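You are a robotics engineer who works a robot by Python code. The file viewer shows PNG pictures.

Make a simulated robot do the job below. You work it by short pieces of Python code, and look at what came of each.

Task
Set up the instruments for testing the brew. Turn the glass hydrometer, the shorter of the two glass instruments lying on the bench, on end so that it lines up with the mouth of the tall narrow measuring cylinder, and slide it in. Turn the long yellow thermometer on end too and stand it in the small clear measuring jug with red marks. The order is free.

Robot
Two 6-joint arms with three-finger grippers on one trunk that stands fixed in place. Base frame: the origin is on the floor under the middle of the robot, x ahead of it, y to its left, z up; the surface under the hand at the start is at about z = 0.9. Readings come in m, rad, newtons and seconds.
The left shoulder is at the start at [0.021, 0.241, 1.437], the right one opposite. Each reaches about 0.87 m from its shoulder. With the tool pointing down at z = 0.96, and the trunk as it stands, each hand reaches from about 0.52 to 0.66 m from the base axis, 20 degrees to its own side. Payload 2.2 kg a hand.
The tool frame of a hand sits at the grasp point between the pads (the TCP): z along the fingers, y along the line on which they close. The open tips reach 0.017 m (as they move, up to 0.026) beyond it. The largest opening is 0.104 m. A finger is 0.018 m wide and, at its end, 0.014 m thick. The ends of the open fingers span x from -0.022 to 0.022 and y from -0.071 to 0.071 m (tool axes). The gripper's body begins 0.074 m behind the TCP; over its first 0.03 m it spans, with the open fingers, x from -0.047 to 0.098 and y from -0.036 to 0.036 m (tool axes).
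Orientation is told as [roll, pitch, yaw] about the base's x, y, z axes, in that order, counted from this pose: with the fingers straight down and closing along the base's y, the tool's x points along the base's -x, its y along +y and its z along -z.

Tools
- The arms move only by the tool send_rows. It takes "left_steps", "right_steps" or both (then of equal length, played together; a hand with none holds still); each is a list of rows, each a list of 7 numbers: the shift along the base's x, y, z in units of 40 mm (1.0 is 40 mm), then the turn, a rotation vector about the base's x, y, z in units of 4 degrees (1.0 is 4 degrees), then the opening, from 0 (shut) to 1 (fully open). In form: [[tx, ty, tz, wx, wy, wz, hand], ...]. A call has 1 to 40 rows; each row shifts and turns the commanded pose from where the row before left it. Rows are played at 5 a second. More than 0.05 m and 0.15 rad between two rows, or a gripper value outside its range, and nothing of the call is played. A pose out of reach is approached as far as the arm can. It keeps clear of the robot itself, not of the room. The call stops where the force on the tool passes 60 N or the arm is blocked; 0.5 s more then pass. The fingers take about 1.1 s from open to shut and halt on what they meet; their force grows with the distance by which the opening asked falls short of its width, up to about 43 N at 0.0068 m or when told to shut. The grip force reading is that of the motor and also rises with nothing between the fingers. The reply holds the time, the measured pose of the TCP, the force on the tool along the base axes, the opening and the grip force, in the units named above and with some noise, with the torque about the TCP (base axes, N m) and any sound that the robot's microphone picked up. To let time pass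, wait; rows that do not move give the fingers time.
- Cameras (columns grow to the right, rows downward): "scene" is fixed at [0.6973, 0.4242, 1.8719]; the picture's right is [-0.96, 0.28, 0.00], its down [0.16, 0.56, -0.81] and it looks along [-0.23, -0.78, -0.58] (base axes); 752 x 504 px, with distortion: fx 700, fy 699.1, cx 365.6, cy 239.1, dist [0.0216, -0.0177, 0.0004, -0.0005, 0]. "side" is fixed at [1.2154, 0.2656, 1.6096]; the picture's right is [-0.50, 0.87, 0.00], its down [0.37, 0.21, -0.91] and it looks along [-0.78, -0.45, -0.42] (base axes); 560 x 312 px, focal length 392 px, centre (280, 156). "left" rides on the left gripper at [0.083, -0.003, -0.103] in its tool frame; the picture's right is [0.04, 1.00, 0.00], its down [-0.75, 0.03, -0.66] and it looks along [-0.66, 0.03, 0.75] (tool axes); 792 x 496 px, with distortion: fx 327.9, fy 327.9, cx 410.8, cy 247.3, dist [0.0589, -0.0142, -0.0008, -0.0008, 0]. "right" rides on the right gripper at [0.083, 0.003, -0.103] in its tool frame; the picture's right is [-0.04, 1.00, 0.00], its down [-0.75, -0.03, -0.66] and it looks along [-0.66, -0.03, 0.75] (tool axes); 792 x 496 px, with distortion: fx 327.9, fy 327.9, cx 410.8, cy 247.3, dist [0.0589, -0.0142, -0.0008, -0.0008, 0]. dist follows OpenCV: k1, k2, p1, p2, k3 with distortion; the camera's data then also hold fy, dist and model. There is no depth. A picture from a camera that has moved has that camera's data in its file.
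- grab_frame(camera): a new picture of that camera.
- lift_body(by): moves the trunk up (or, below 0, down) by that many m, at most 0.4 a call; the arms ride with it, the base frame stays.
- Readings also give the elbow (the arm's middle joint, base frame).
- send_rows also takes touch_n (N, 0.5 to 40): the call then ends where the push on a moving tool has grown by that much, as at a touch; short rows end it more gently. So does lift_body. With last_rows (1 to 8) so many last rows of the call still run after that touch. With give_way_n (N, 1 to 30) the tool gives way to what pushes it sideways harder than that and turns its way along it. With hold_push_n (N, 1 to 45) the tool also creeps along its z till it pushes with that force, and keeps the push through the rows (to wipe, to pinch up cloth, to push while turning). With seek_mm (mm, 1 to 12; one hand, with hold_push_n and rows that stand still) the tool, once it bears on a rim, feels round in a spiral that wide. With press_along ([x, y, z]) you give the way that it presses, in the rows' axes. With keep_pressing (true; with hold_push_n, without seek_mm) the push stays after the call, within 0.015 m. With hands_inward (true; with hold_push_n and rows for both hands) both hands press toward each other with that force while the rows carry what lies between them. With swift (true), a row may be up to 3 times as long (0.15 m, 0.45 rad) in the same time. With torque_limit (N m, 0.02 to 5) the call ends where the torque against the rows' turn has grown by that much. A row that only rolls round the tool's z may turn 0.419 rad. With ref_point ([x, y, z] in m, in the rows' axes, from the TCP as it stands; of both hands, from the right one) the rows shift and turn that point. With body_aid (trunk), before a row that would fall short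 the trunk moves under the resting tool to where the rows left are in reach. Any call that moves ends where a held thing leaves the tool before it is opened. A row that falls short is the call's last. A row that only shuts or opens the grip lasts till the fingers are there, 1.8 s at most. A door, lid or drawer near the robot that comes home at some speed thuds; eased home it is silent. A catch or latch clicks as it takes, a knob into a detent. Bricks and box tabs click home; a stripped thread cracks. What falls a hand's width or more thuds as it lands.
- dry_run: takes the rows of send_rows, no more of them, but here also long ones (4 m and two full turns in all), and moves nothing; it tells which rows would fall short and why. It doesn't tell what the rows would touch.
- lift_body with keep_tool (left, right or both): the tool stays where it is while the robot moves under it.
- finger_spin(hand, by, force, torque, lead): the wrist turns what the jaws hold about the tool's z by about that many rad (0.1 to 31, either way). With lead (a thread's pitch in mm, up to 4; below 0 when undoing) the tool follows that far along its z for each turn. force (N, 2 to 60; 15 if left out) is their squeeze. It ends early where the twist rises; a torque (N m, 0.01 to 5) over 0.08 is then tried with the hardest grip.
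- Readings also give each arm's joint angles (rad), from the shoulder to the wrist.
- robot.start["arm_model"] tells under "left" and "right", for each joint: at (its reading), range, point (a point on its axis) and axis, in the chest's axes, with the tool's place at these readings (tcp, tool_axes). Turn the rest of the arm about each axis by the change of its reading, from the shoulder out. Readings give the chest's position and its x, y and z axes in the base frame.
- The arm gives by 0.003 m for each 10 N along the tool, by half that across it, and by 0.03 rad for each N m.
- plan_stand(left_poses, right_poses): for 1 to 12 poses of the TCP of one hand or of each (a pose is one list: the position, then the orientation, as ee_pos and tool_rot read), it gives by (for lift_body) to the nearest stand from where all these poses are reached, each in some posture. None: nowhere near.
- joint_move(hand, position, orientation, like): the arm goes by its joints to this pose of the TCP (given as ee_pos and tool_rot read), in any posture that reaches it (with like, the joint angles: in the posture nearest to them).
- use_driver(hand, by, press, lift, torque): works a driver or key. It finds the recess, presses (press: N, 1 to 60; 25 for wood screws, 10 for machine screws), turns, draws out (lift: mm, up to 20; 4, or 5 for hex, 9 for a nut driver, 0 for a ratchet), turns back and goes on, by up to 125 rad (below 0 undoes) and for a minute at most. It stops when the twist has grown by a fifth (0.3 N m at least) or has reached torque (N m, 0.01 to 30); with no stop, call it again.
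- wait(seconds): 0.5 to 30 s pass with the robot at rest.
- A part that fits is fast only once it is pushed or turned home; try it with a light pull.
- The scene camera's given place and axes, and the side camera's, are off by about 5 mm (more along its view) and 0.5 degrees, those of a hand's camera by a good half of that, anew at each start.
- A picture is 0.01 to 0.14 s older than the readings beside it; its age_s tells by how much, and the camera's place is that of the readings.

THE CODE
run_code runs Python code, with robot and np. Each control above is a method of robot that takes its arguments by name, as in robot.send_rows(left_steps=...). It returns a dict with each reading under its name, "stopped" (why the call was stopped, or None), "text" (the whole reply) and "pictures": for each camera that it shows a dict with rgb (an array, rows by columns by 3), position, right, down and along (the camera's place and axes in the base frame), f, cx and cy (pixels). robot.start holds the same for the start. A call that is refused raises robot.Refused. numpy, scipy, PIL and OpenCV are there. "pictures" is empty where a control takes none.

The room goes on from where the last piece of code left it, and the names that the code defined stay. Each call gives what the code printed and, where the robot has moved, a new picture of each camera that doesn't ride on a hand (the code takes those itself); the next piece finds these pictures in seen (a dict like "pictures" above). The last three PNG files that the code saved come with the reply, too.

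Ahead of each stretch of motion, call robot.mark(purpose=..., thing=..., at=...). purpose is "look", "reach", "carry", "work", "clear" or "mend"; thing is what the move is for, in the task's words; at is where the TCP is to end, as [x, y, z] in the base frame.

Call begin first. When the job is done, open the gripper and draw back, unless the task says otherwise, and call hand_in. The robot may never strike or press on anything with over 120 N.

Request:
begin()

```text
The code runs in /workdir/runs/start0.
t: 0.0
left_ee_pos: [0.614, 0.241, 1.1186]
left_tool_rot: [0.0, 0.001, 0.001]
left_wrist_force: [0.0, -0.3, -0.3]
left_moment: [0.04, 0.01, 0.03]
left_opening: 0.1041
left_finger_force: 0.0
left_joint angles: [0.895, 0.0, 0.0, 1.045, 0.0, -1.939, 0.0]
left_elbow: [0.3066, 0.2419, 1.2464]
right_ee_pos: [0.3266, -0.4675, 1.3984]
right_tool_rot: [-0.003, 0.001, 0.0]
right_wrist_force: [-0.5, -0.5, -0.3]
right_moment: [-0.02, -0.01, -0.01]
right_opening: 0.104
right_finger_force: 0.1
right_joint angles: [0.215, 2.007, 0.0, 1.965, 2.051, -1.606, 0.356]
right_elbow: [0.0198, -0.5497, 1.5828]
trunk travel left (down, up): [-0.629, 0.113]
chest position: [0.0018, -0.0001, 1.4373]
chest axes: [[1.0, 0.0002, -0.003], [-0.0002, 1.0, 0.0001], [0.003, -0.0001, 1.0]]
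at 0 s; pictures: scene, side
```

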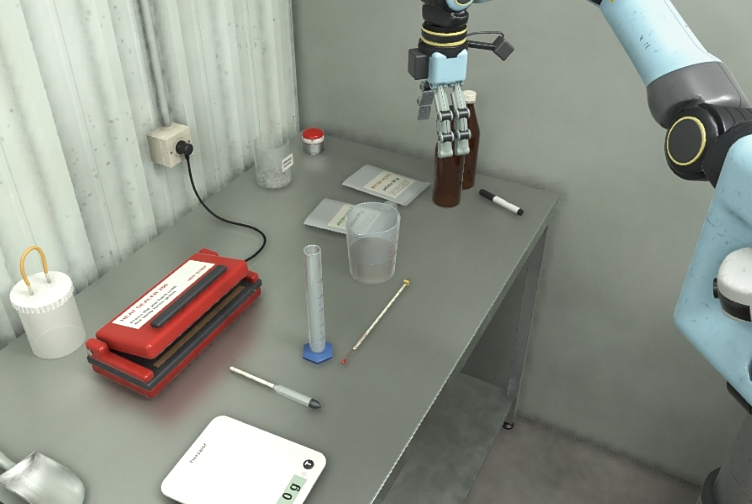

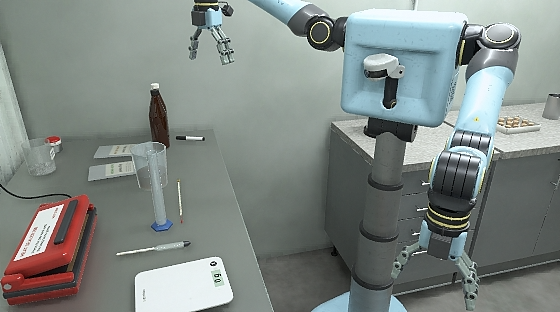

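```python
import numpy as np, cv2
from PIL import Image
s=robot.start
print(s.keys())
for k,v in s['pictures'].items():
    print(k,{a:b for a,b in v.items() if a!='rgb'})
print(s['arm_model'])
def crop(p,x0,y0,x1,y1,sc,name):
    im=p['rgb'] if isinstance(p,dict) else p
    c=cv2.resize(np.ascontiguousarray(im[y0:y1,x0:x1]),None,fx=sc,fy=sc,interpolation=cv2.INTER_CUBIC)
    Image.fromarray(c).save(name)
P0=s['pictures']
crop(P0['scene'],200,180,440,430,4,'a.png')
crop(P0['side'],90,125,230,275,6,'b.png')
r=robot.grab_frame(camera='right'); PR0=r['pictures']['right']
print({a:b for a,b in PR0.items() if a!='rgb'})
Image.fromarray(PR0['rgb']).save('c.png')
```

```text
dict_keys(['stopped', 'text', 't', 'left_ee_pos', 'left_tool_rot', 'left_wrist_force', 'left_moment', 'left_opening', 'left_finger_force', 'left_joint angles', 'left_elbow', 'right_ee_pos', 'right_tool_rot', 'right_wrist_force', 'right_moment', 'right_opening', 'right_finger_force', 'right_joint angles', 'right_elbow', 'trunk travel left (down, up)', 'chest position', 'chest axes', 'pictures', 'arm_model'])
scene {'position': array([0.6973, 0.4242, 1.8719]), 'right': array([-0.96,  0.28,  0.  ]), 'down': array([ 0.1631,  0.5593, -0.8127]), 'along': array([-0.2275, -0.7802, -0.5826]), 'f': 700.0, 'cx': 365.6, 'cy': 239.1, 'fy': 699.1, 'dist': array([ 0.0216, -0.0177,  0.0004, -0.0005,  0.    ]), 'model': 'radial', 'age_s': 0.106}
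right {'position': array([ 0.2442, -0.4643,  1.5016]), 'right': array([3.970e-02, 9.992e-01, 5.000e-04]), 'down': array([ 0.7543, -0.0303,  0.6558]), 'along': array([ 0.6552, -0.0256, -0.7549]), 'f': 327.9, 'cx': 410.8, 'cy': 247.3, 'fy': 327.9, 'dist': array([ 0.0589, -0.0142, -0.0008, -0.0008,  0.    ]), 'model': 'radial', 'age_s': 0.037}
left {'position': array([0.5324, 0.2366, 1.2198]), 'right': array([-3.900e-02,  9.992e-01,  3.000e-04]), 'down': array([0.754 , 0.0292, 0.6562]), 'along': array([ 0.6558,  0.0259, -0.7545]), 'f': 327.9, 'cx': 410.8, 'cy': 247.3, 'fy': 327.9, 'dist': array([ 0.0589, -0.0142, -0.0008, -0.0008,  0.    ]), 'model': 'radial', 'age_s': 0.04}
side {'position': array([1.2154, 0.2656, 1.6096]), 'right': array([-0.5006,  0.8657,  0.    ]), 'down': array([ 0.3654,  0.2114, -0.9065]), 'along': array([-0.7847, -0.4538, -0.4222]), 'f': 392.1, 'cx': 280.0, 'cy': 156.0, 'age_s': 0.063}
{'left': {'at': [0.89553, -0.00035, 0.0, 1.04545, -0.00052, -1.93836, -0.00052], 'range': [[-1.15192, 2.96706], [-0.40143, 2.56563], [0.0, 0.0], [0.03491, 2.51327], [-2.86234, 2.86234], [-2.00713, 2.00713], [-3.00197, 3.00197]], 'point': [[0.0195, 0.1704, 0.0002], [0.0195, 0.2414, 0.0002], [0.0999, 0.2413, -0.0641], [0.3065, 0.2413, -0.1905], [0.412, 0.2412, -0.1821], [0.6128, 0.2412, -0.1041], [0.6129, 0.2412, -0.1591]], 'axis': [[0.0, -1.0, 0.0001], [0.6248, 0.0001, 0.7808], [0.0, 0.0, 0.0], [-0.0002, -1.0, 0.0003], [-0.9321, 0.0001, -0.3622], [0.0, -1.0, -0.0002], [-0.003, -0.0002, 1.0]], 'slides': [False, False, False, False, False, False, False], 'tcp': [0.6134, 0.2413, -0.3162], 'tool_axes': [[-1.0, 0.0005, -0.003], [0.0005, 1.0, 0.0002], [0.003, 0.0002, -1.0]]}, 'right': {'at': [0.2138, 2.00643, 0.0, 1.96594, 2.05059, -1.60553, 0.35675], 'range': [[-1.15192, 2.96706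], [-0.40143, 2.56563], [0.0, 0.0], [0.03491, 2.51327], [-2.86234, 2.86234], [-2.00713, 2.00713], [-3.00197, 3.00197]], 'point': [[0.0195, -0.17, 0.0003], [0.0195, -0.241, 0.0003], [0.0102, -0.3343, 0.0427], [0.0184, -0.5521, 0.1483], [0.1223, -0.5422, 0.1661], [0.324, -0.467, 0.1742], [0.3241, -0.467, 0.1192]], 'axis': [[0.0, -1.0, 0.0001], [-0.9771, 0.0, -0.2126], [0.0, 0.0, 0.0], [-0.1927, 0.422, 0.8859], [0.9364, 0.3491, 0.0374], [0.3493, -0.937, 0.0013], [0.0029, -0.0003, -1.0]], 'slides': [False, False, False, False, False, False, False], 'tcp': [0.3246, -0.4671, -0.038], 'tool_axes': [[-1.0, -0.0001, -0.0029], [-0.0001, 1.0, -0.0003], [0.0029, -0.0003, -1.0]]}}
{'position': array([ 0.2442, -0.4643,  1.5016]), 'right': array([3.970e-02, 9.992e-01, 5.000e-04]), 'down': array([ 0.7543, -0.0303,  0.6558]), 'along': array([ 0.6552, -0.0256, -0.7549]), 'f': 327.9, 'cx': 410.8, 'cy': 247.3, 'fy': 327.9, 'dist': array([ 0.0589, -0.0142, -0.0008, -0.0008,  0.    ]), 'model': 'radial', 'age_s': 0.037}
at 0 s; pictures: a.png, b.png, c.png
```

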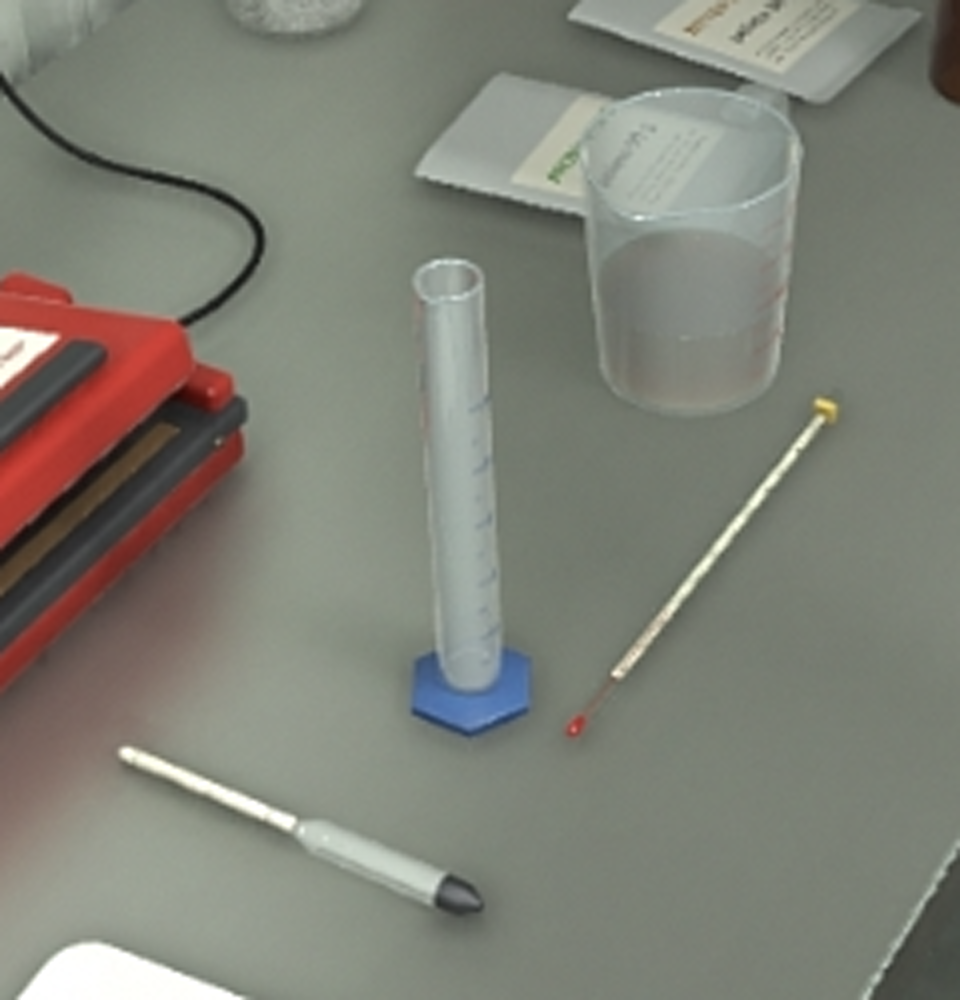

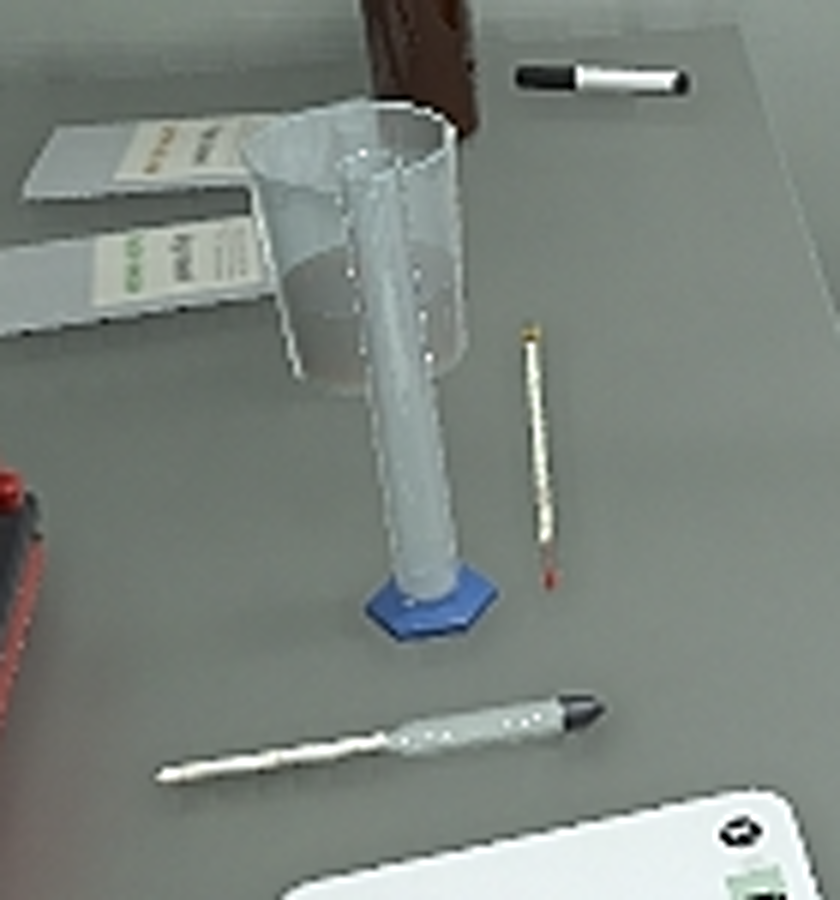

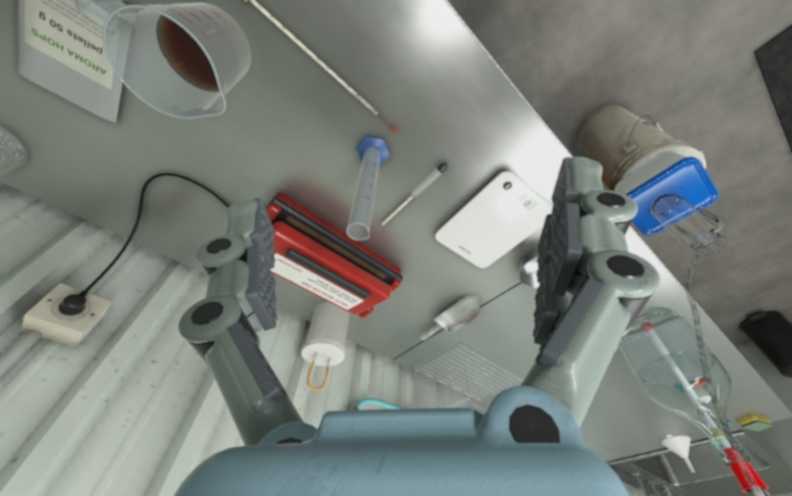

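```python
from scipy.spatial.transform import Rotation as Rot
def K(p): return np.array([[p['f'],0,p['cx']],[0,p.get('fy',p['f']),p['cy']],[0,0,1.]])
def D(p): return np.array(p.get('dist',np.zeros(5)),float)
def RC(p):
    M=np.array([p['right'],p['down'],p['along']],float); u,_,vt=np.linalg.svd(M); return u@vt
def ray(p,uv):
    n=cv2.undistortPoints(np.array([[uv]],float),K(p),D(p))[0,0]
    d=RC(p).T@np.array([n[0],n[1],1]); return np.array(p['position'],float),d/np.linalg.norm(d)
def proj(p,X):
    X=np.atleast_2d(np.array(X,float)); Xc=(X-p['position'])@RC(p).T
    return cv2.projectPoints(Xc,np.zeros(3),np.zeros(3),K(p),D(p))[0][:,0]
def tri(obs):
    A=np.zeros((3,3));b=np.zeros(3)
    for p,uv in obs:
        o,d=ray(p,uv);M=np.eye(3)-np.outer(d,d);A+=M;b+=M@o
    X=np.linalg.solve(A,b)
    return X,[np.round(proj(p,X)[0]-uv,1) for p,uv in obs]
def onz(p,uv,z):
    o,d=ray(p,uv);return o+d*(z-o[2])/d[2]
sc=lambda x,y:(200+(x+.5)/4-.5,180+(y+.5)/4-.5)
sd=lambda x,y:(90+(x+.5)/6-.5,125+(y+.5)/6-.5)
S,Sd=P0['scene'],P0['side']
pts={'hyd_tip':(sc(483,906),sd(607,709),(445.5,164.5)),'hyd_top':(sc(120,751),sd(156,777),(382,224)),
'hyd_neck':(sc(298,828),sd(388,741),(411,196)),
'th_bulb':(sc(575,728),sd(550,580),(394,129.5)),'th_cap':(sc(826,409),sd(531,332),None),
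'cyl_top':(sc(449,280),sd(370,166),(358,231.5)),'cyl_base':(sc(471,684),sd(431,598),(373,150))}
np.set_printoptions(precision=4,suppress=True)
for k,v in pts.items():
    obs=[(p,uv) for p,uv in zip((S,Sd,PR0),v) if uv is not None]
    print(k,*tri(obs), tri(obs[:2])[0])
crop(PR0,80,0,480,260,3,'c.png')
Image.fromarray(P0['left']['rgb']).save('b.png')
```

```text
hyd_tip [ 0.5458 -0.4095  0.9061] [array([-4.2, -2. ]), array([2.7, 0.2]), array([-0.8, -1.2])] [ 0.5372 -0.4237  0.8906]
hyd_top [ 0.6884 -0.5502  0.9062] [array([-3.9, -2.2]), array([3.9, 0.8]), array([-1.5, -0. ])] [ 0.683  -0.5682  0.8913]
hyd_neck [ 0.6161 -0.4803  0.9054] [array([-4. , -2.6]), array([3.2, 0.7]), array([-0.9, -0.7])] [ 0.6095 -0.495   0.8912]
th_bulb [ 0.4768 -0.5072  0.9033] [array([-3.4, -2.4]), array([3.2, 0.8]), array([-1.8,  0. ])] [ 0.4689 -0.5225  0.89  ]
th_cap [ 0.2735 -0.7185  0.8933] [array([-1.5, -3.7]), array([1.7, 1.7])] [ 0.2735 -0.7185  0.8933]
cyl_top [ 0.5183 -0.5495  1.1479] [array([-4. , -2.2]), array([3. , 0.8]), array([-1.7, -0.8])] [ 0.5108 -0.5645  1.1385]
cyl_base [ 0.5169 -0.5517  0.9005] [array([-3., -2.]), array([3.4, 0.9]), array([-2.2,  0.6])] [ 0.5103 -0.5678  0.8879]
at 0 s; pictures: c.png, b.png
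```

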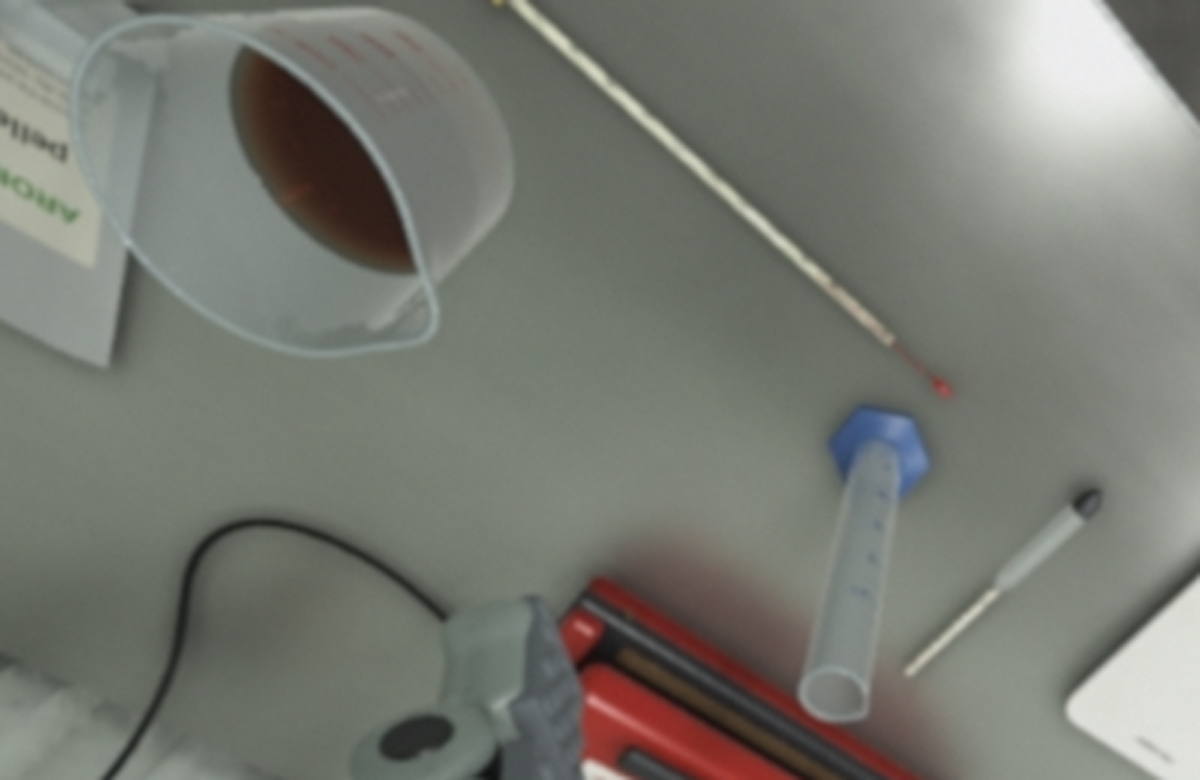

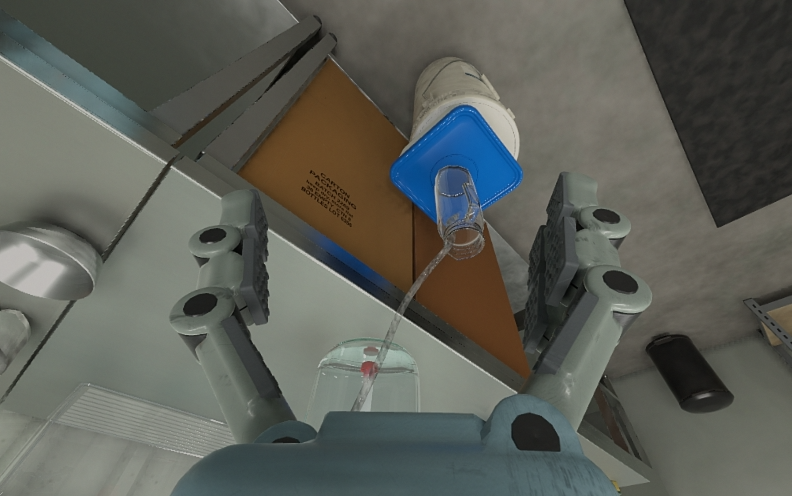

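```python
from scipy.optimize import least_squares
AM=s['arm_model']['right']
R0=np.diag([-1.,1,-1])
def rpy2R(rpy): return Rot.from_euler('xyz',rpy).as_matrix()@R0
def R2rpy(R): return Rot.from_matrix(R@R0.T).as_euler('xyz')
def fk(q,chest=None):
    cp,ca=chest if chest is not None else CH
    R=np.eye(3);t=np.zeros(3);pts=[]
    for i in range(7):
        p=np.array(AM['point'][i]);a=np.array(AM['axis'][i])
        pts.append(R@p+t)
        if i==2: continue
        Ri=Rot.from_rotvec(a/np.linalg.norm(a)*(q[i]-AM['at'][i])).as_matrix()
        t=t+R@(p-Ri@p);R=R@Ri
    C=np.array(ca).T
    return cp+C@(R@np.array(AM['tcp'])+t), C@R@np.array(AM['tool_axes']).T, [cp+C@p for p in pts]
CH=(np.array(s['chest position']),np.array(s['chest axes']))
q0=np.array(s['right_joint angles'])
print(fk(q0)[:2])
IDX=[0,1,3,4,5,6];LO=np.array(AM['range'])[IDX,0];HI=np.array(AM['range'])[IDX,1]
def ik(p,R,qi,chest=None):
    def full(x):
        q=np.zeros(7);q[IDX]=x;return q
    def f(x):
        P,Q,_=fk(full(x),chest);return np.r_[P-p,0.2*Rot.from_matrix(Q@R.T).as_rotvec()]
    r=least_squares(f,np.clip(np.array(qi)[IDX],LO+1e-4,HI-1e-4),bounds=(LO,HI))
    return full(r.x),np.linalg.norm(r.fun)
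def frame(x,z):
    z=np.array(z,float);z/=np.linalg.norm(z);x=np.array(x,float);x=x-z*(x@z);x/=np.linalg.norm(x)
    return np.c_[x,np.cross(z,x),z]
ez=np.array([0,0,1.])
u=np.array([0.711,-0.703,0]);u/=np.linalg.norm(u)
top=np.array([0.688,-0.55,0.908])
for d in (0.025,0.06):
  for sg in (1,-1):
    for a in (-30,-15,0,15,30):
        ar=np.radians(a);R=frame(sg*u,np.sin(ar)*u-np.cos(ar)*ez);p=top-d*u+ez*0.015
        r=robot.plan_stand(right_poses=[list(p)+list(R2rpy(R))])
        print(d,sg,a,r['text'][:200].replace('\n',' | '))
```

```text
(array([ 0.3264, -0.4674,  1.3989]), array([[-1.    , -0.0001,  0.0009],
       [-0.0001,  1.    , -0.0004],
       [-0.0009, -0.0004, -1.    ]]))
0.025 1 -30 by: None
0.025 1 -15 by: None
0.025 1 0 by: None
0.025 1 15 by: -0.4
0.025 1 30 by: -0.4
0.025 -1 -30 by: None
0.025 -1 -15 by: None
0.025 -1 0 by: None
0.025 -1 15 by: -0.4
0.025 -1 30 by: -0.4
0.06 1 -30 by: None
0.06 1 -15 by: None
0.06 1 0 by: None
0.06 1 15 by: -0.3
0.06 1 30 by: -0.4
0.06 -1 -30 by: None
0.06 -1 -15 by: None
0.06 -1 0 by: None
0.06 -1 15 by: -0.3
0.06 -1 30 by: -0.4
at 0 s; pictures: scene, side
```

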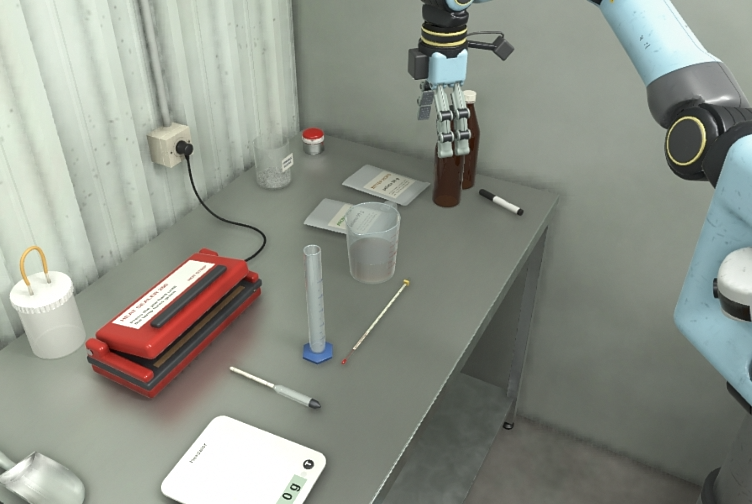

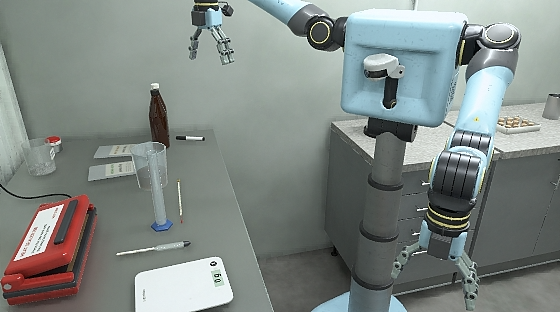

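```python
def stand(p,R):
    r=robot.plan_stand(right_poses=[list(map(float,p))+list(map(float,R2rpy(R)))]);return r.get('by')
for d in (0.015,0.025,0.04,0.06,0.08,0.1,0.12):
    out=[]
    for a in (0,4,8,10,12,14,16,20):
        ar=np.radians(a);R=frame(u,np.sin(ar)*u-np.cos(ar)*ez);p=top-d*u-R[:,2]*0.02
        out.append((a,stand(p,R)))
    print(d,out)
def avg(cam,n=8):
    fr=[robot.grab_frame(camera=cam)['pictures'][cam] for i in range(n)]
    p=dict(fr[-1]);p['rgb']=np.mean([f['rgb'].astype(float) for f in fr],0).round().astype(np.uint8)
    for k in ('position','right','down','along'): p[k]=np.mean([f[k] for f in fr],0)
    return p
S=avg('scene');Sd=avg('side');PR0=avg('right')
crop(S,280,235,350,375,8,'a.png')
crop(PR0,335,120,460,250,8,'b.png')
crop(S,400,0,530,170,6,'c.png')
```

```text
0.015 [(0, None), (4, None), (8, None), (10, None), (12, None), (14, None), (16, -0.4), (20, -0.4)]
0.025 [(0, None), (4, None), (8, None), (10, None), (12, None), (14, -0.4), (16, -0.4), (20, -0.4)]
0.04 [(0, None), (4, None), (8, None), (10, -0.4), (12, -0.4), (14, -0.4), (16, -0.4), (20, -0.4)]
0.06 [(0, None), (4, None), (8, -0.3), (10, -0.3), (12, -0.3), (14, -0.3), (16, -0.3), (20, -0.3)]
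0.08 [(0, None), (4, -0.3), (8, -0.3), (10, -0.3), (12, -0.3), (14, -0.3), (16, -0.3), (20, -0.3)]
0.1 [(0, None), (4, -0.2), (8, -0.2), (10, -0.2), (12, -0.3), (14, -0.3), (16, -0.3), (20, -0.3)]
0.12 [(0, -0.2), (4, -0.2), (8, -0.2), (10, -0.2), (12, -0.2), (14, -0.2), (16, -0.2), (20, -0.3)]
at 0 s; pictures: scene, side, a.png, b.png, c.png
```

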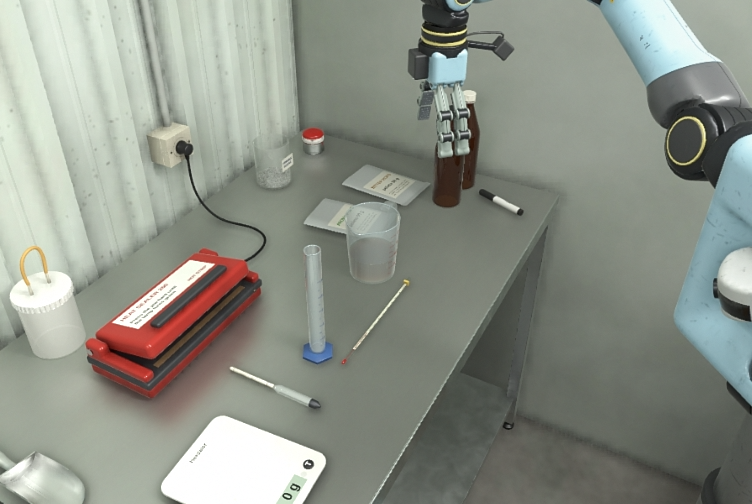

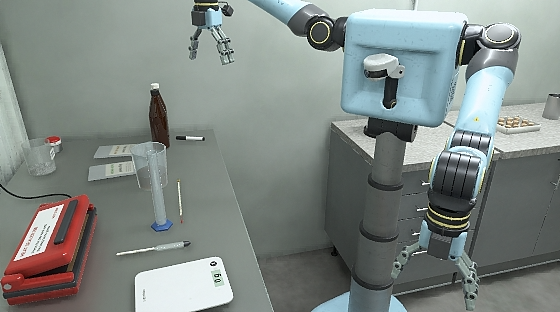

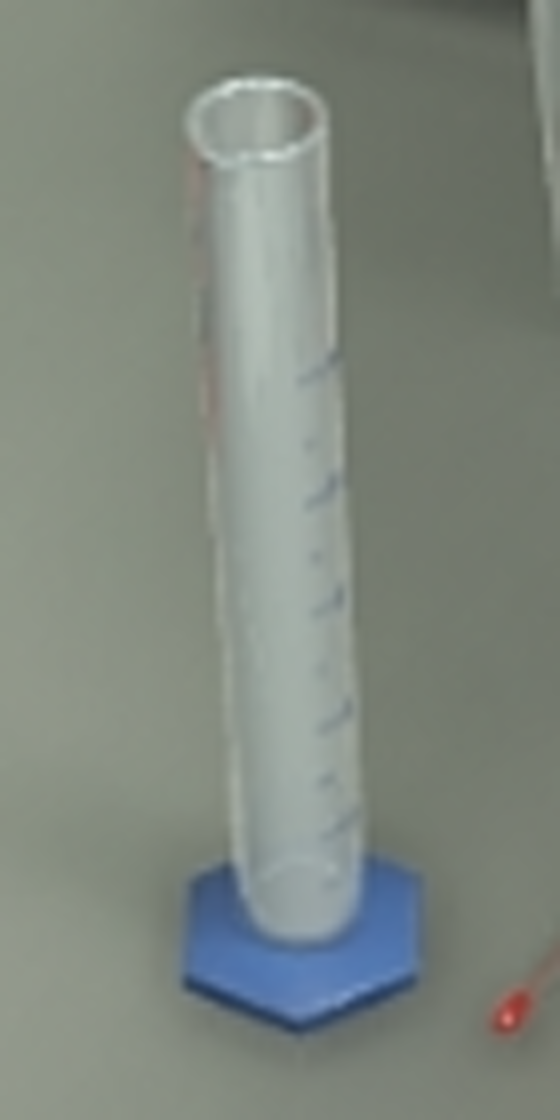

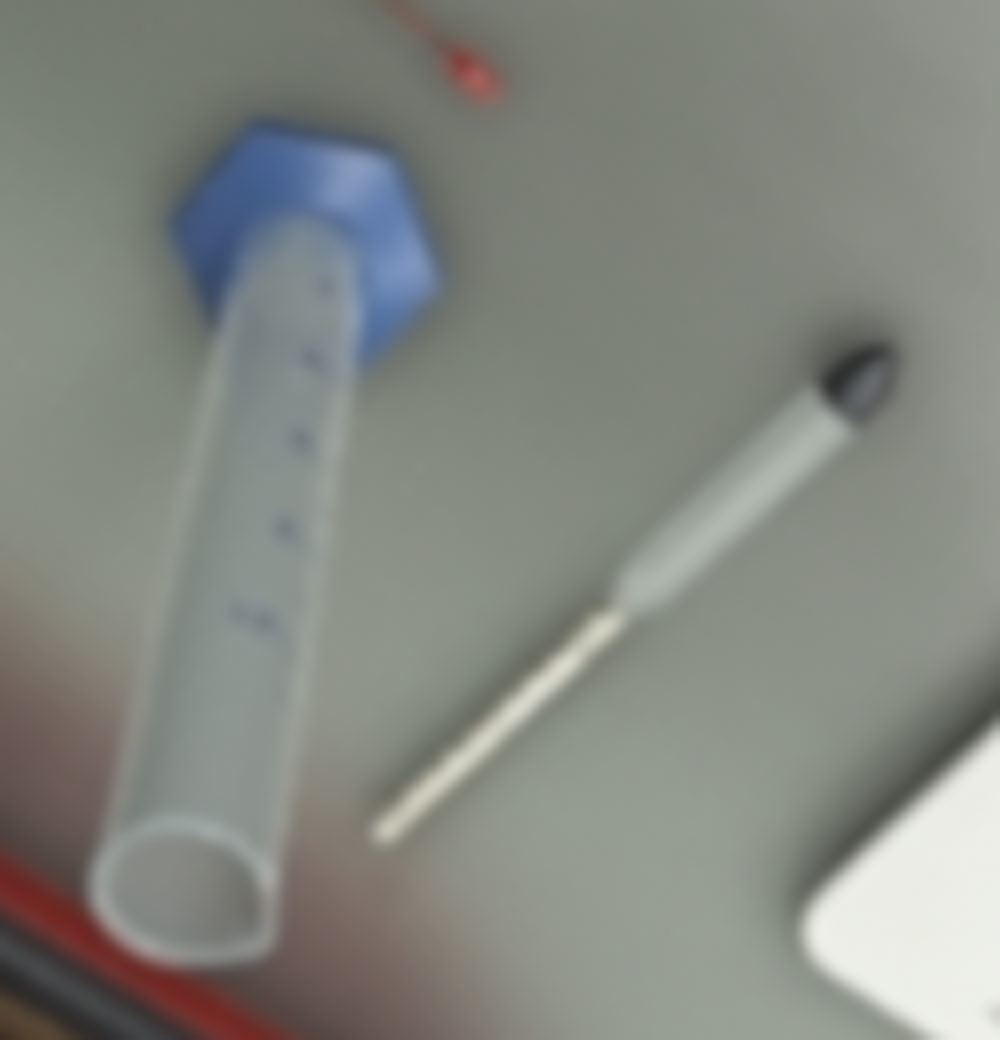

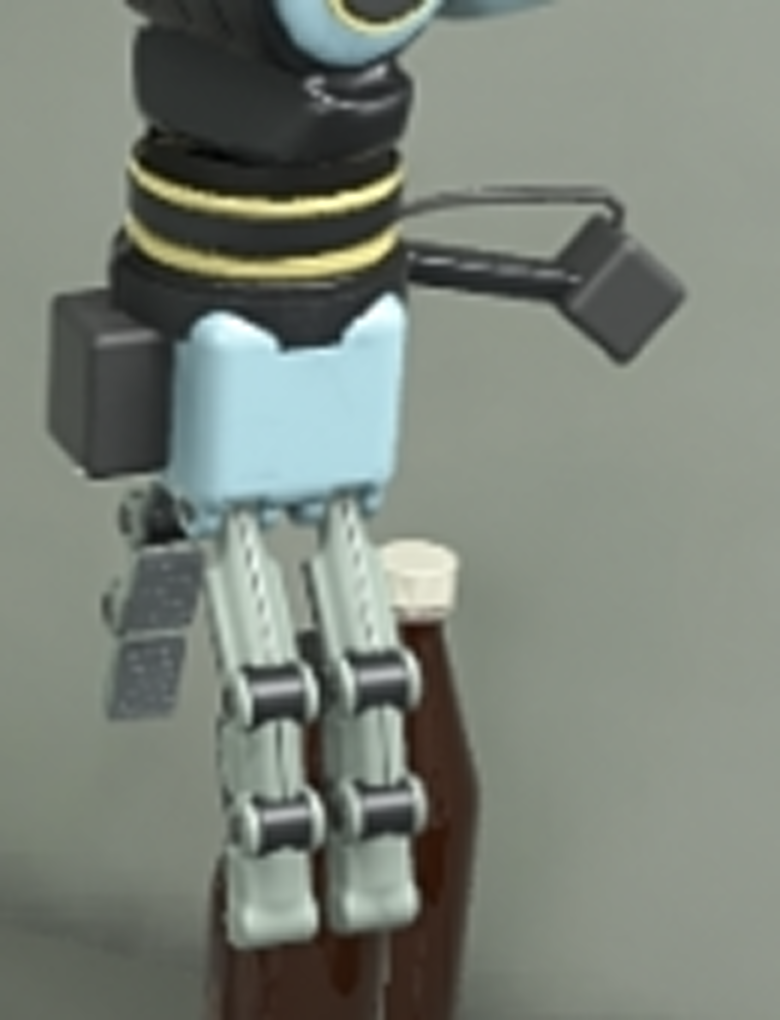

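```python
print('edge',onz(PR0,(450,0),0.9),onz(PR0,(545,122),0.9),onz(S,(372,503),0.89),onz(S,(559,195),0.89))
PL0=P0['left']
print('jar top',tri([(PL0,(463,241)),(PR0,(708,229))]))
print('sealer',[onz(S,uv,0.89) for uv in ((152,399),(261,293))], onz(PR0,(278,192),0.93),onz(PR0,(402,268),0.93))
for z in (1.4,1.3,1.2,1.1,1.0,0.9,0.8):
    R=frame([0,0,-1],[1,0,0]);out=[];last=-9
    for x in np.arange(0.78,1.06,0.01):
        b=stand([x,-0.241,z],R)
        if b!=last: out.append((round(x,2),b));last=b
        if b is None: break
    print(z,out)
crop(S,335,190,420,295,10,'a.png')
crop(PR0,90,0,270,130,6,'b.png')
```

```text
edge [ 0.2965 -0.4092  0.9   ] [ 0.4773 -0.231   0.9   ] [ 0.5039 -0.2026  0.89  ] [-0.2317 -0.9399  0.89  ]
jar top (array([0.8766, 0.3414, 0.7688]), [array([  0.4, -13. ]), array([0.1, 8.1])])
sealer [array([ 0.8272, -0.5194,  0.89  ]), array([ 0.5883, -0.7612,  0.89  ])] [ 0.5839 -0.7424  0.93  ] [ 0.8064 -0.5078  0.93  ]
code5:9: UserWarning: Gimbal lock detected. Setting third angle to zero since it is not possible to uniquely determine all angles.
  b=stand([x,-0.241,z],R)
1.4 [(np.float64(0.78), 0.0), (np.float64(0.87), None)]
1.3 [(np.float64(0.78), -0.1), (np.float64(0.87), None)]
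1.2 [(np.float64(0.78), -0.3), (np.float64(0.89), None)]
1.1 [(np.float64(0.78), -0.3), (np.float64(0.8), -0.4), (np.float64(0.82), -0.5), (np.float64(0.92), None)]
1.0 [(np.float64(0.78), -0.4), (np.float64(0.82), -0.5), (np.float64(0.84), -0.6), (np.float64(0.95), None)]
0.9 [(np.float64(0.78), -0.4), (np.float64(0.8), -0.5), (np.float64(0.85), -0.6), (np.float64(0.97), None)]
0.8 [(np.float64(0.78), -0.5), (np.float64(0.83), -0.6), (np.float64(0.98), None)]
at 0 s; pictures: scene, side, a.png, b.png
```

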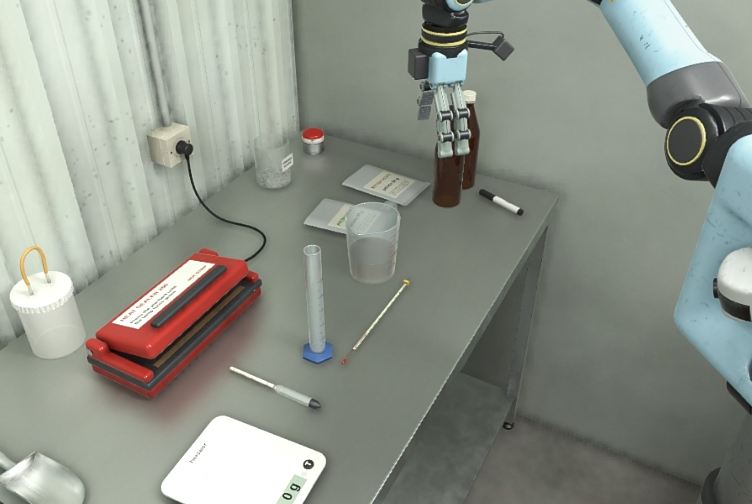

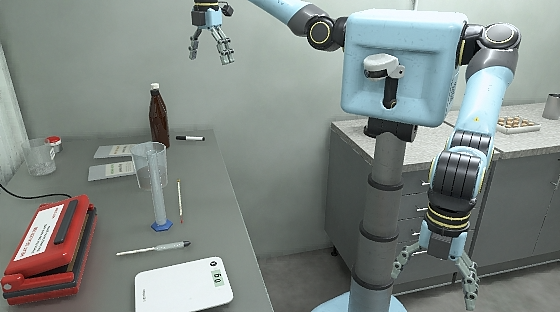

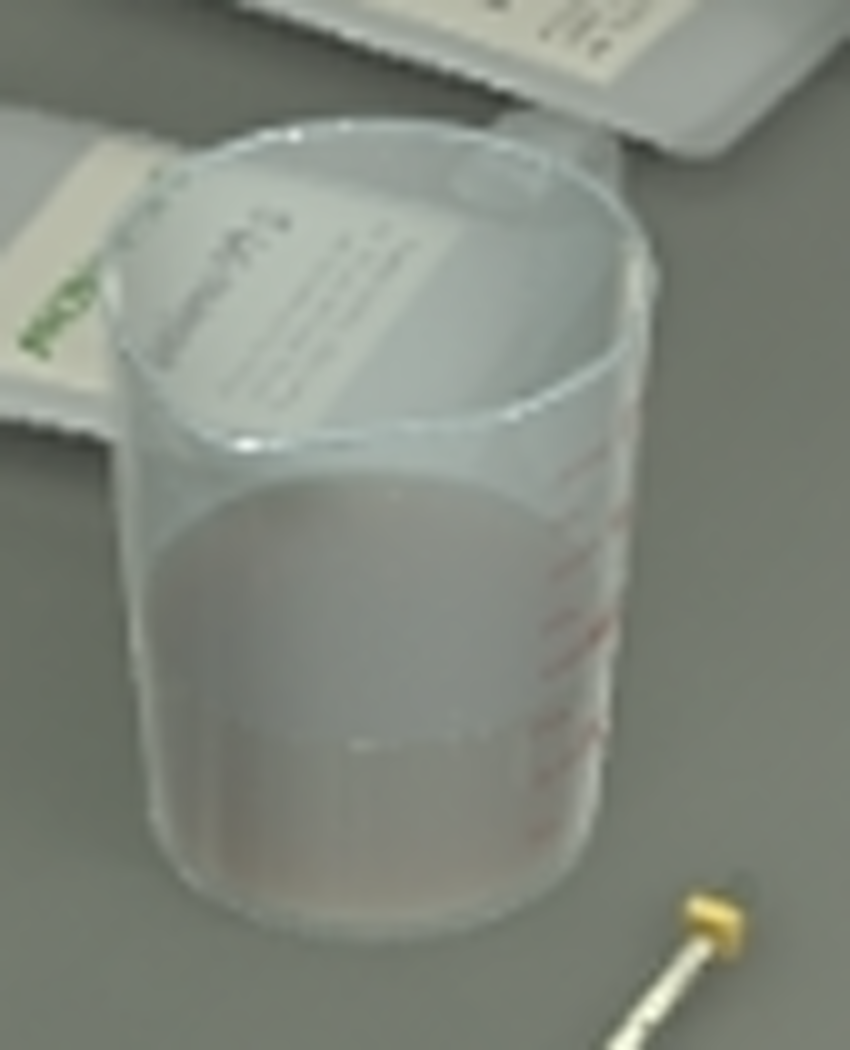

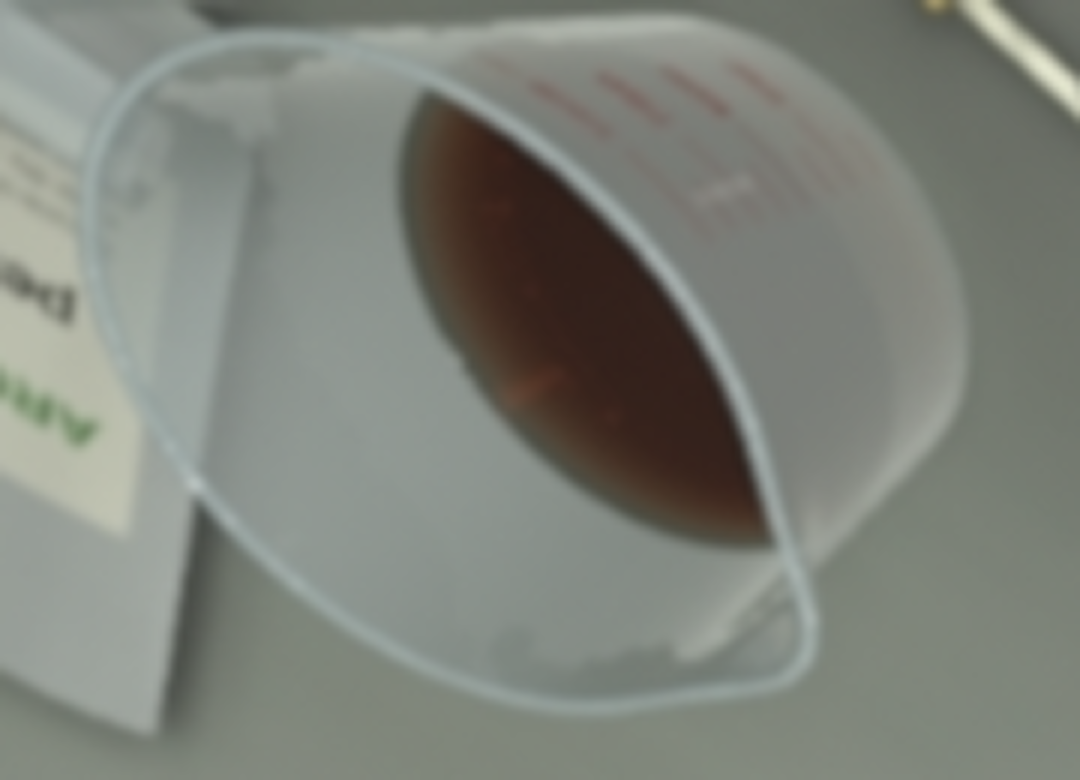

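```python
import warnings;warnings.filterwarnings('ignore')
def cr(x0,y0,k): return lambda x,y:(x0+(x+.5)/k-.5,y0+(y+.5)/k-.5)
sa=cr(280,235,8);rb=cr(335,120,8);sj=cr(335,190,10);rj=cr(90,0,6)
def adj(p,x):
    q=dict(p);M=RC(p);dR=Rot.from_rotvec(x[3:6]).as_matrix()
    q['position']=p['position']+M.T@x[:3];M2=dR@M;q['right'],q['down'],q['along']=M2;return q
OBS={'hyd_tip':[('s',S,sc(483,906)),('d',Sd,sd(607,709)),('r',PR0,rb(893,347))],
'hyd_top':[('s',S,sc(120,751)),('d',Sd,sd(156,777)),('r',PR0,rb(376,840))],
'hyd_neck':[('s',S,sc(298,828)),('d',Sd,sd(388,741)),('r',PR0,rb(620,612))],
'th_bulb':[('s',S,sa(511,1015)),('d',Sd,sd(550,580)),('r',PR0,rb(474,76))],
'th_cap':[('s',S,sj(714,925)),('d',Sd,sd(531,332)),('r',PR0,rj(948,-12))],
'cyl_top':[('s',S,sa(258,120)),('d',Sd,sd(370,166)),('r',PR0,rb(183,892))],
'cyl_base':[('s',S,sa(302,925)),('d',Sd,sd(431,598)),('r',PR0,rb(307,256))],
'spout':[('s',S,sj(235,443)),('r',PR0,rj(803,670))]}
def bundle(OBS,extra=None):
    names=list(OBS);X0=np.array([tri([(p,uv) for _,p,uv in OBS[n]])[0] for n in names])
    sig=np.r_[.005,.005,.01,[.0087]*3,.005,.005,.01,[.0087]*3,.003,.003,.004,[.005]*3]*0.7
    def f(x):
        c={'s':x[:6],'d':x[6:12],'r':x[12:18]};X=x[18:].reshape(-1,3);r=list(x[:18]/sig)
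        for n,Xi in zip(names,X):
            for k,p,uv in OBS[n]: r+=list((proj(adj(p,c[k]),Xi)[0]-uv)/(0.5 if k!='r' else 0.8))
        P=dict(zip(names,X))
        if extra: r+=list(extra(P,c))
        return np.array(r)
    r=least_squares(f,np.r_[np.zeros(18),X0.ravel()],x_scale=0.01)
    x=r.x;cov=np.linalg.inv(r.jac.T@r.jac);sd_=np.sqrt(np.diag(cov))[18:].reshape(-1,3)
    for n,X,e in zip(names,x[18:].reshape(-1,3),sd_): print(n,X,e)
    print('cost',2*r.cost,len(r.fun),x[:18].reshape(3,6))
    return dict(zip(names,x[18:].reshape(-1,3))),{'s':x[:6],'d':x[6:12],'r':x[12:18]}
def ex(P,c):
    return [(P['cyl_top'][0]-P['cyl_base'][0])/.001,(P['cyl_top'][1]-P['cyl_base'][1])/.001,(P['hyd_tip'][2]-P['hyd_top'][2])/.001,(P['hyd_tip'][2]-P['th_bulb'][2]-.0055)/.001,(P['th_cap'][2]-P['th_bulb'][2]-.001)/.001]
PT,CC=bundle(OBS,ex)
Sa,Da,Ra=adj(S,CC['s']),adj(Sd,CC['d']),adj(PR0,CC['r'])
def fitcirc(obs,x0,z=None):
    def f(x):
        zz=x[2] if z is None else z
        return [np.linalg.norm(onz(p,uv,zz)[:2]-x[:2])-x[3] for p,uv in obs]+[0 if z is None else x[2]-z]
    r=least_squares(f,x0);return r.x,np.abs(r.fun).max()
rim=[(Sa,sj(*a)) for a in ((108,275),(170,172),(290,130),(390,120),(500,142),(590,190),(645,275),(600,362),(510,412))]+[(Ra,rj(*a)) for a in ((90,200),(130,90),(270,35),(420,75),(570,175),(690,315),(190,480),(330,625),(480,695),(110,335))]
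print('rim',fitcirc(rim,[.35,-.79,1.03,.05]))
print('base',fitcirc([(Sa,sj(*a)) for a in ((150,820),(190,885),(280,928),(380,940),(480,922),(560,880),(598,815))],[.35,-.79,.9,.05],z=PT['th_bulb'][2]))
```

```text
hyd_tip [ 0.5465 -0.4064  0.9077] [0.0029 0.0028 0.0044]
hyd_top [ 0.69   -0.5475  0.9075] [0.0033 0.0033 0.0045]
hyd_neck [ 0.6176 -0.4762  0.907 ] [0.0031 0.0031 0.0045]
th_bulb [ 0.478  -0.5055  0.9032] [0.0029 0.003  0.0046]
th_cap [ 0.2861 -0.6981  0.9049] [0.003  0.0039 0.0048]
cyl_top [ 0.5194 -0.5484  1.1478] [0.0028 0.0028 0.0033]
cyl_base [ 0.5195 -0.5485  0.9034] [0.0029 0.0029 0.0046]
spout [ 0.3907 -0.7182  1.0437] [0.0029 0.004  0.0047]
cost 21.612074968604603 69 [[-0.0015 -0.0006 -0.0042 -0.0023  0.0048  0.0007]
 [ 0.0012 -0.0011  0.0031  0.0024 -0.0057  0.0054]
 [-0.0002 -0.0004  0.0008  0.0017  0.0004 -0.0005]]
rim (array([ 0.3424, -0.7719,  1.0413,  0.0595]), np.float64(0.0028101239744880713))
base (array([ 0.345 , -0.7663,  0.9032,  0.051 ]), np.float64(0.0004821393303350574))
at 0 s; pictures: none, as the robot has not moved
```

```python
v=PT['th_cap']-PT['th_bulb'];v[2]=0;v/=np.linalg.norm(v)
u=PT['hyd_top']-PT['hyd_tip'];u[2]=0;u/=np.linalg.norm(u)
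JUG=np.array([0.343,-0.770,0.903]);CYL=PT['cyl_top'].copy()
def hdir(az): return np.array([np.cos(np.radians(az)),np.sin(np.radians(az)),0])
def upright(az,dn):  # tool z at azimuth az, pitched down by dn; tool x up
    return frame(ez,hdir(az)*np.cos(np.radians(dn))-ez*np.sin(np.radians(dn)))
def chain(poses,q,chest,n=10):
    p0,Rr,_=fk(q,chest)
    for name,p,R in poses:
        rv=Rot.from_matrix(R@Rr.T).as_rotvec();m=9;e=0;zel=9
        for t in np.linspace(0,1,n+1)[1:]:
            q,er=ik(p0+(p-p0)*t,Rot.from_rotvec(rv*t).as_matrix()@Rr,q,chest);m=min(m,abs(q[5]));e=max(e,er);zel=min(zel,fk(q,chest)[2][3][2])
        P=fk(q,chest)[2]
        print(name,q.round(2),'err %.3f min|q6| %.2f minelbz %.2f'%(e,m,zel),'elb',P[3].round(2),'wr',P[5].round(2));p0,Rr=p,R
    return q
for by in (-0.15,-0.33):
    ch=(CH[0]+[0.02*by/-0.33,0,by],CH[1]);print('by',by)
    G=PT['th_cap']-0.06*v;G[2]=0.926
    Rh=frame(u,np.sin(.2)*u-np.cos(.2)*ez);H=PT['hyd_top']-0.035*u-0.02*Rh[:,2]
    for az in (-90,):
        Rl=upright(az,28)
        chain([('pre',G+ez*.06,frame(v,-ez)),('G',G,frame(v,-ez)),('up',G+ez*.2,frame(v,-ez)),('erect',JUG+[0,0,.39],upright(az,0)),('in',JUG+0.22*Rl[:,0],Rl),
        ('out',JUG+0.22*Rl[:,0]-0.08*Rl[:,2],Rl),('over',np.array([.5,-.45,1.22]),upright(-55,65)),('preH',H-0.08*Rh[:,2],Rh),('H',H,Rh),('preH',H-0.1*Rh[:,2],Rh),
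        ('erect',CYL+[0,0,.2],upright(-45,-11)),('ins',CYL+[0,0,.03],upright(-45,-11))],q0,ch)
```

```text
by -0.15
pre [-0.28  1.57  0.    1.42  1.62 -1.37 -0.95] err 0.033 min|q6| 1.37 minelbz 1.28 elb [ 0.06 -0.58  1.28] wr [ 0.36 -0.66  1.19]
G [-0.46  1.57  0.    1.43  1.64 -1.13 -0.94] err 0.019 min|q6| 1.13 minelbz 1.27 elb [ 0.06 -0.58  1.27] wr [ 0.34 -0.66  1.14]
up [ 0.16  1.57  0.    1.41  1.55 -1.82 -0.95] err 0.028 min|q6| 1.21 minelbz 1.28 elb [ 0.06 -0.58  1.29] wr [ 0.36 -0.67  1.34]
erect [ 0.02  1.57  0.    1.75  0.   -1.84 -1.59] err 0.024 min|q6| 1.84 minelbz 1.29 elb [ 0.06 -0.58  1.29] wr [ 0.38 -0.56  1.29]
in [-0.28  1.57  0.    1.34  0.5  -1.25 -1.43] err 0.025 min|q6| 1.25 minelbz 1.28 elb [ 0.06 -0.58  1.28] wr [ 0.35 -0.69  1.2 ]
out [-0.16  1.57  0.    1.56  0.49 -1.56 -1.43] err 0.021 min|q6| 1.28 minelbz 1.28 elb [ 0.06 -0.58  1.28] wr [ 0.37 -0.62  1.23]
over [ 0.66  0.92  0.    2.01  0.79 -2.01 -2.02] err 0.070 min|q6| 1.62 minelbz 1.14 elb [ 0.18 -0.51  1.14] wr [ 0.38 -0.43  1.38]
preH [ 1.09  0.41  0.    0.7   0.1  -1.63 -2.69] err 0.064 min|q6| 1.63 minelbz 1.10 elb [ 0.32 -0.38  1.17] wr [ 0.62 -0.48  1.21]
H [ 1.23  0.38  0.    0.18  0.05 -1.23 -2.73] err 0.004 min|q6| 1.23 minelbz 1.17 elb [ 0.34 -0.37  1.21] wr [ 0.63 -0.49  1.14]
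preH [ 1.09  0.41  0.    0.76  0.11 -1.69 -2.69] err 0.002 min|q6| 1.26 minelbz 1.17 elb [ 0.32 -0.38  1.17] wr [ 0.62 -0.48  1.23]
erect [ 0.45  0.9   0.    2.11 -0.36 -1.28 -2.27] err 0.000 min|q6| 1.28 minelbz 1.08 elb [ 0.15 -0.51  1.11] wr [ 0.37 -0.4   1.31]
ins [ 0.07  0.74  0.    2.01 -0.77 -1.07 -1.91] err 0.000 min|q6| 1.07 minelbz 1.04 elb [ 0.08 -0.47  1.04] wr [ 0.37 -0.4   1.14]
by -0.33
pre [ 0.29  1.57  0.    1.41  1.53 -1.95 -0.95] err 0.027 min|q6| 1.72 minelbz 1.12 elb [ 0.07 -0.58  1.12] wr [ 0.37 -0.67  1.2 ]
G [ 0.1   1.57  0.    1.4   1.57 -1.79 -0.96] err 0.035 min|q6| 1.79 minelbz 1.11 elb [ 0.07 -0.58  1.11] wr [ 0.38 -0.67  1.14]
up [ 0.23  1.94  0.    1.34  1.88 -1.88 -1.01] err 0.033 min|q6| 1.84 minelbz 1.11 elb [ 0.04 -0.56  1.23] wr [ 0.33 -0.66  1.34]
erect [ 0.37  1.77  0.    1.73  0.21 -1.73 -1.91] err 0.000 min|q6| 1.73 minelbz 1.18 elb [ 0.04 -0.58  1.18] wr [ 0.34 -0.56  1.29]
in [ 0.29  1.57  0.    1.33  0.47 -1.53 -1.94] err 0.013 min|q6| 1.53 minelbz 1.12 elb [ 0.07 -0.58  1.12] wr [ 0.36 -0.69  1.2 ]
out [ 0.4   1.57  0.    1.56  0.46 -1.79 -1.93] err 0.014 min|q6| 1.56 minelbz 1.12 elb [ 0.07 -0.58  1.12] wr [ 0.36 -0.62  1.24]
over [ 0.99  1.05  0.    1.97  1.02 -2.01 -2.04] err 0.128 min|q6| 1.85 minelbz 1.04 elb [ 0.2  -0.54  1.04] wr [ 0.33 -0.46  1.32]
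preH [ 1.36  0.41  0.    0.76  0.01 -1.95 -2.76] err 0.121 min|q6| 1.95 minelbz 1.00 elb [ 0.35 -0.38  1.07] wr [ 0.62 -0.48  1.21]
H [ 1.26  0.42  0.    0.69  0.05 -1.78 -2.74] err 0.000 min|q6| 1.78 minelbz 1.04 elb [ 0.35 -0.38  1.04] wr [ 0.63 -0.49  1.14]
preH [ 1.39  0.41  0.    0.76 -0.   -1.98 -2.76] err 0.000 min|q6| 1.81 minelbz 1.04 elb [ 0.36 -0.38  1.08] wr [ 0.62 -0.48  1.23]
erect [ 1.07  0.69  0.    1.96 -0.21 -1.43 -2.83] err 0.010 min|q6| 1.43 minelbz 1.01 elb [ 0.29 -0.46  1.01] wr [ 0.37 -0.4   1.31]
ins [ 0.44  0.96  0.    2.15 -0.32 -1.32 -2.24] err 0.000 min|q6| 1.32 minelbz 0.94 elb [ 0.15 -0.52  0.94] wr [ 0.37 -0.4   1.14]
at 0 s; pictures: none, as the robot has not moved
```

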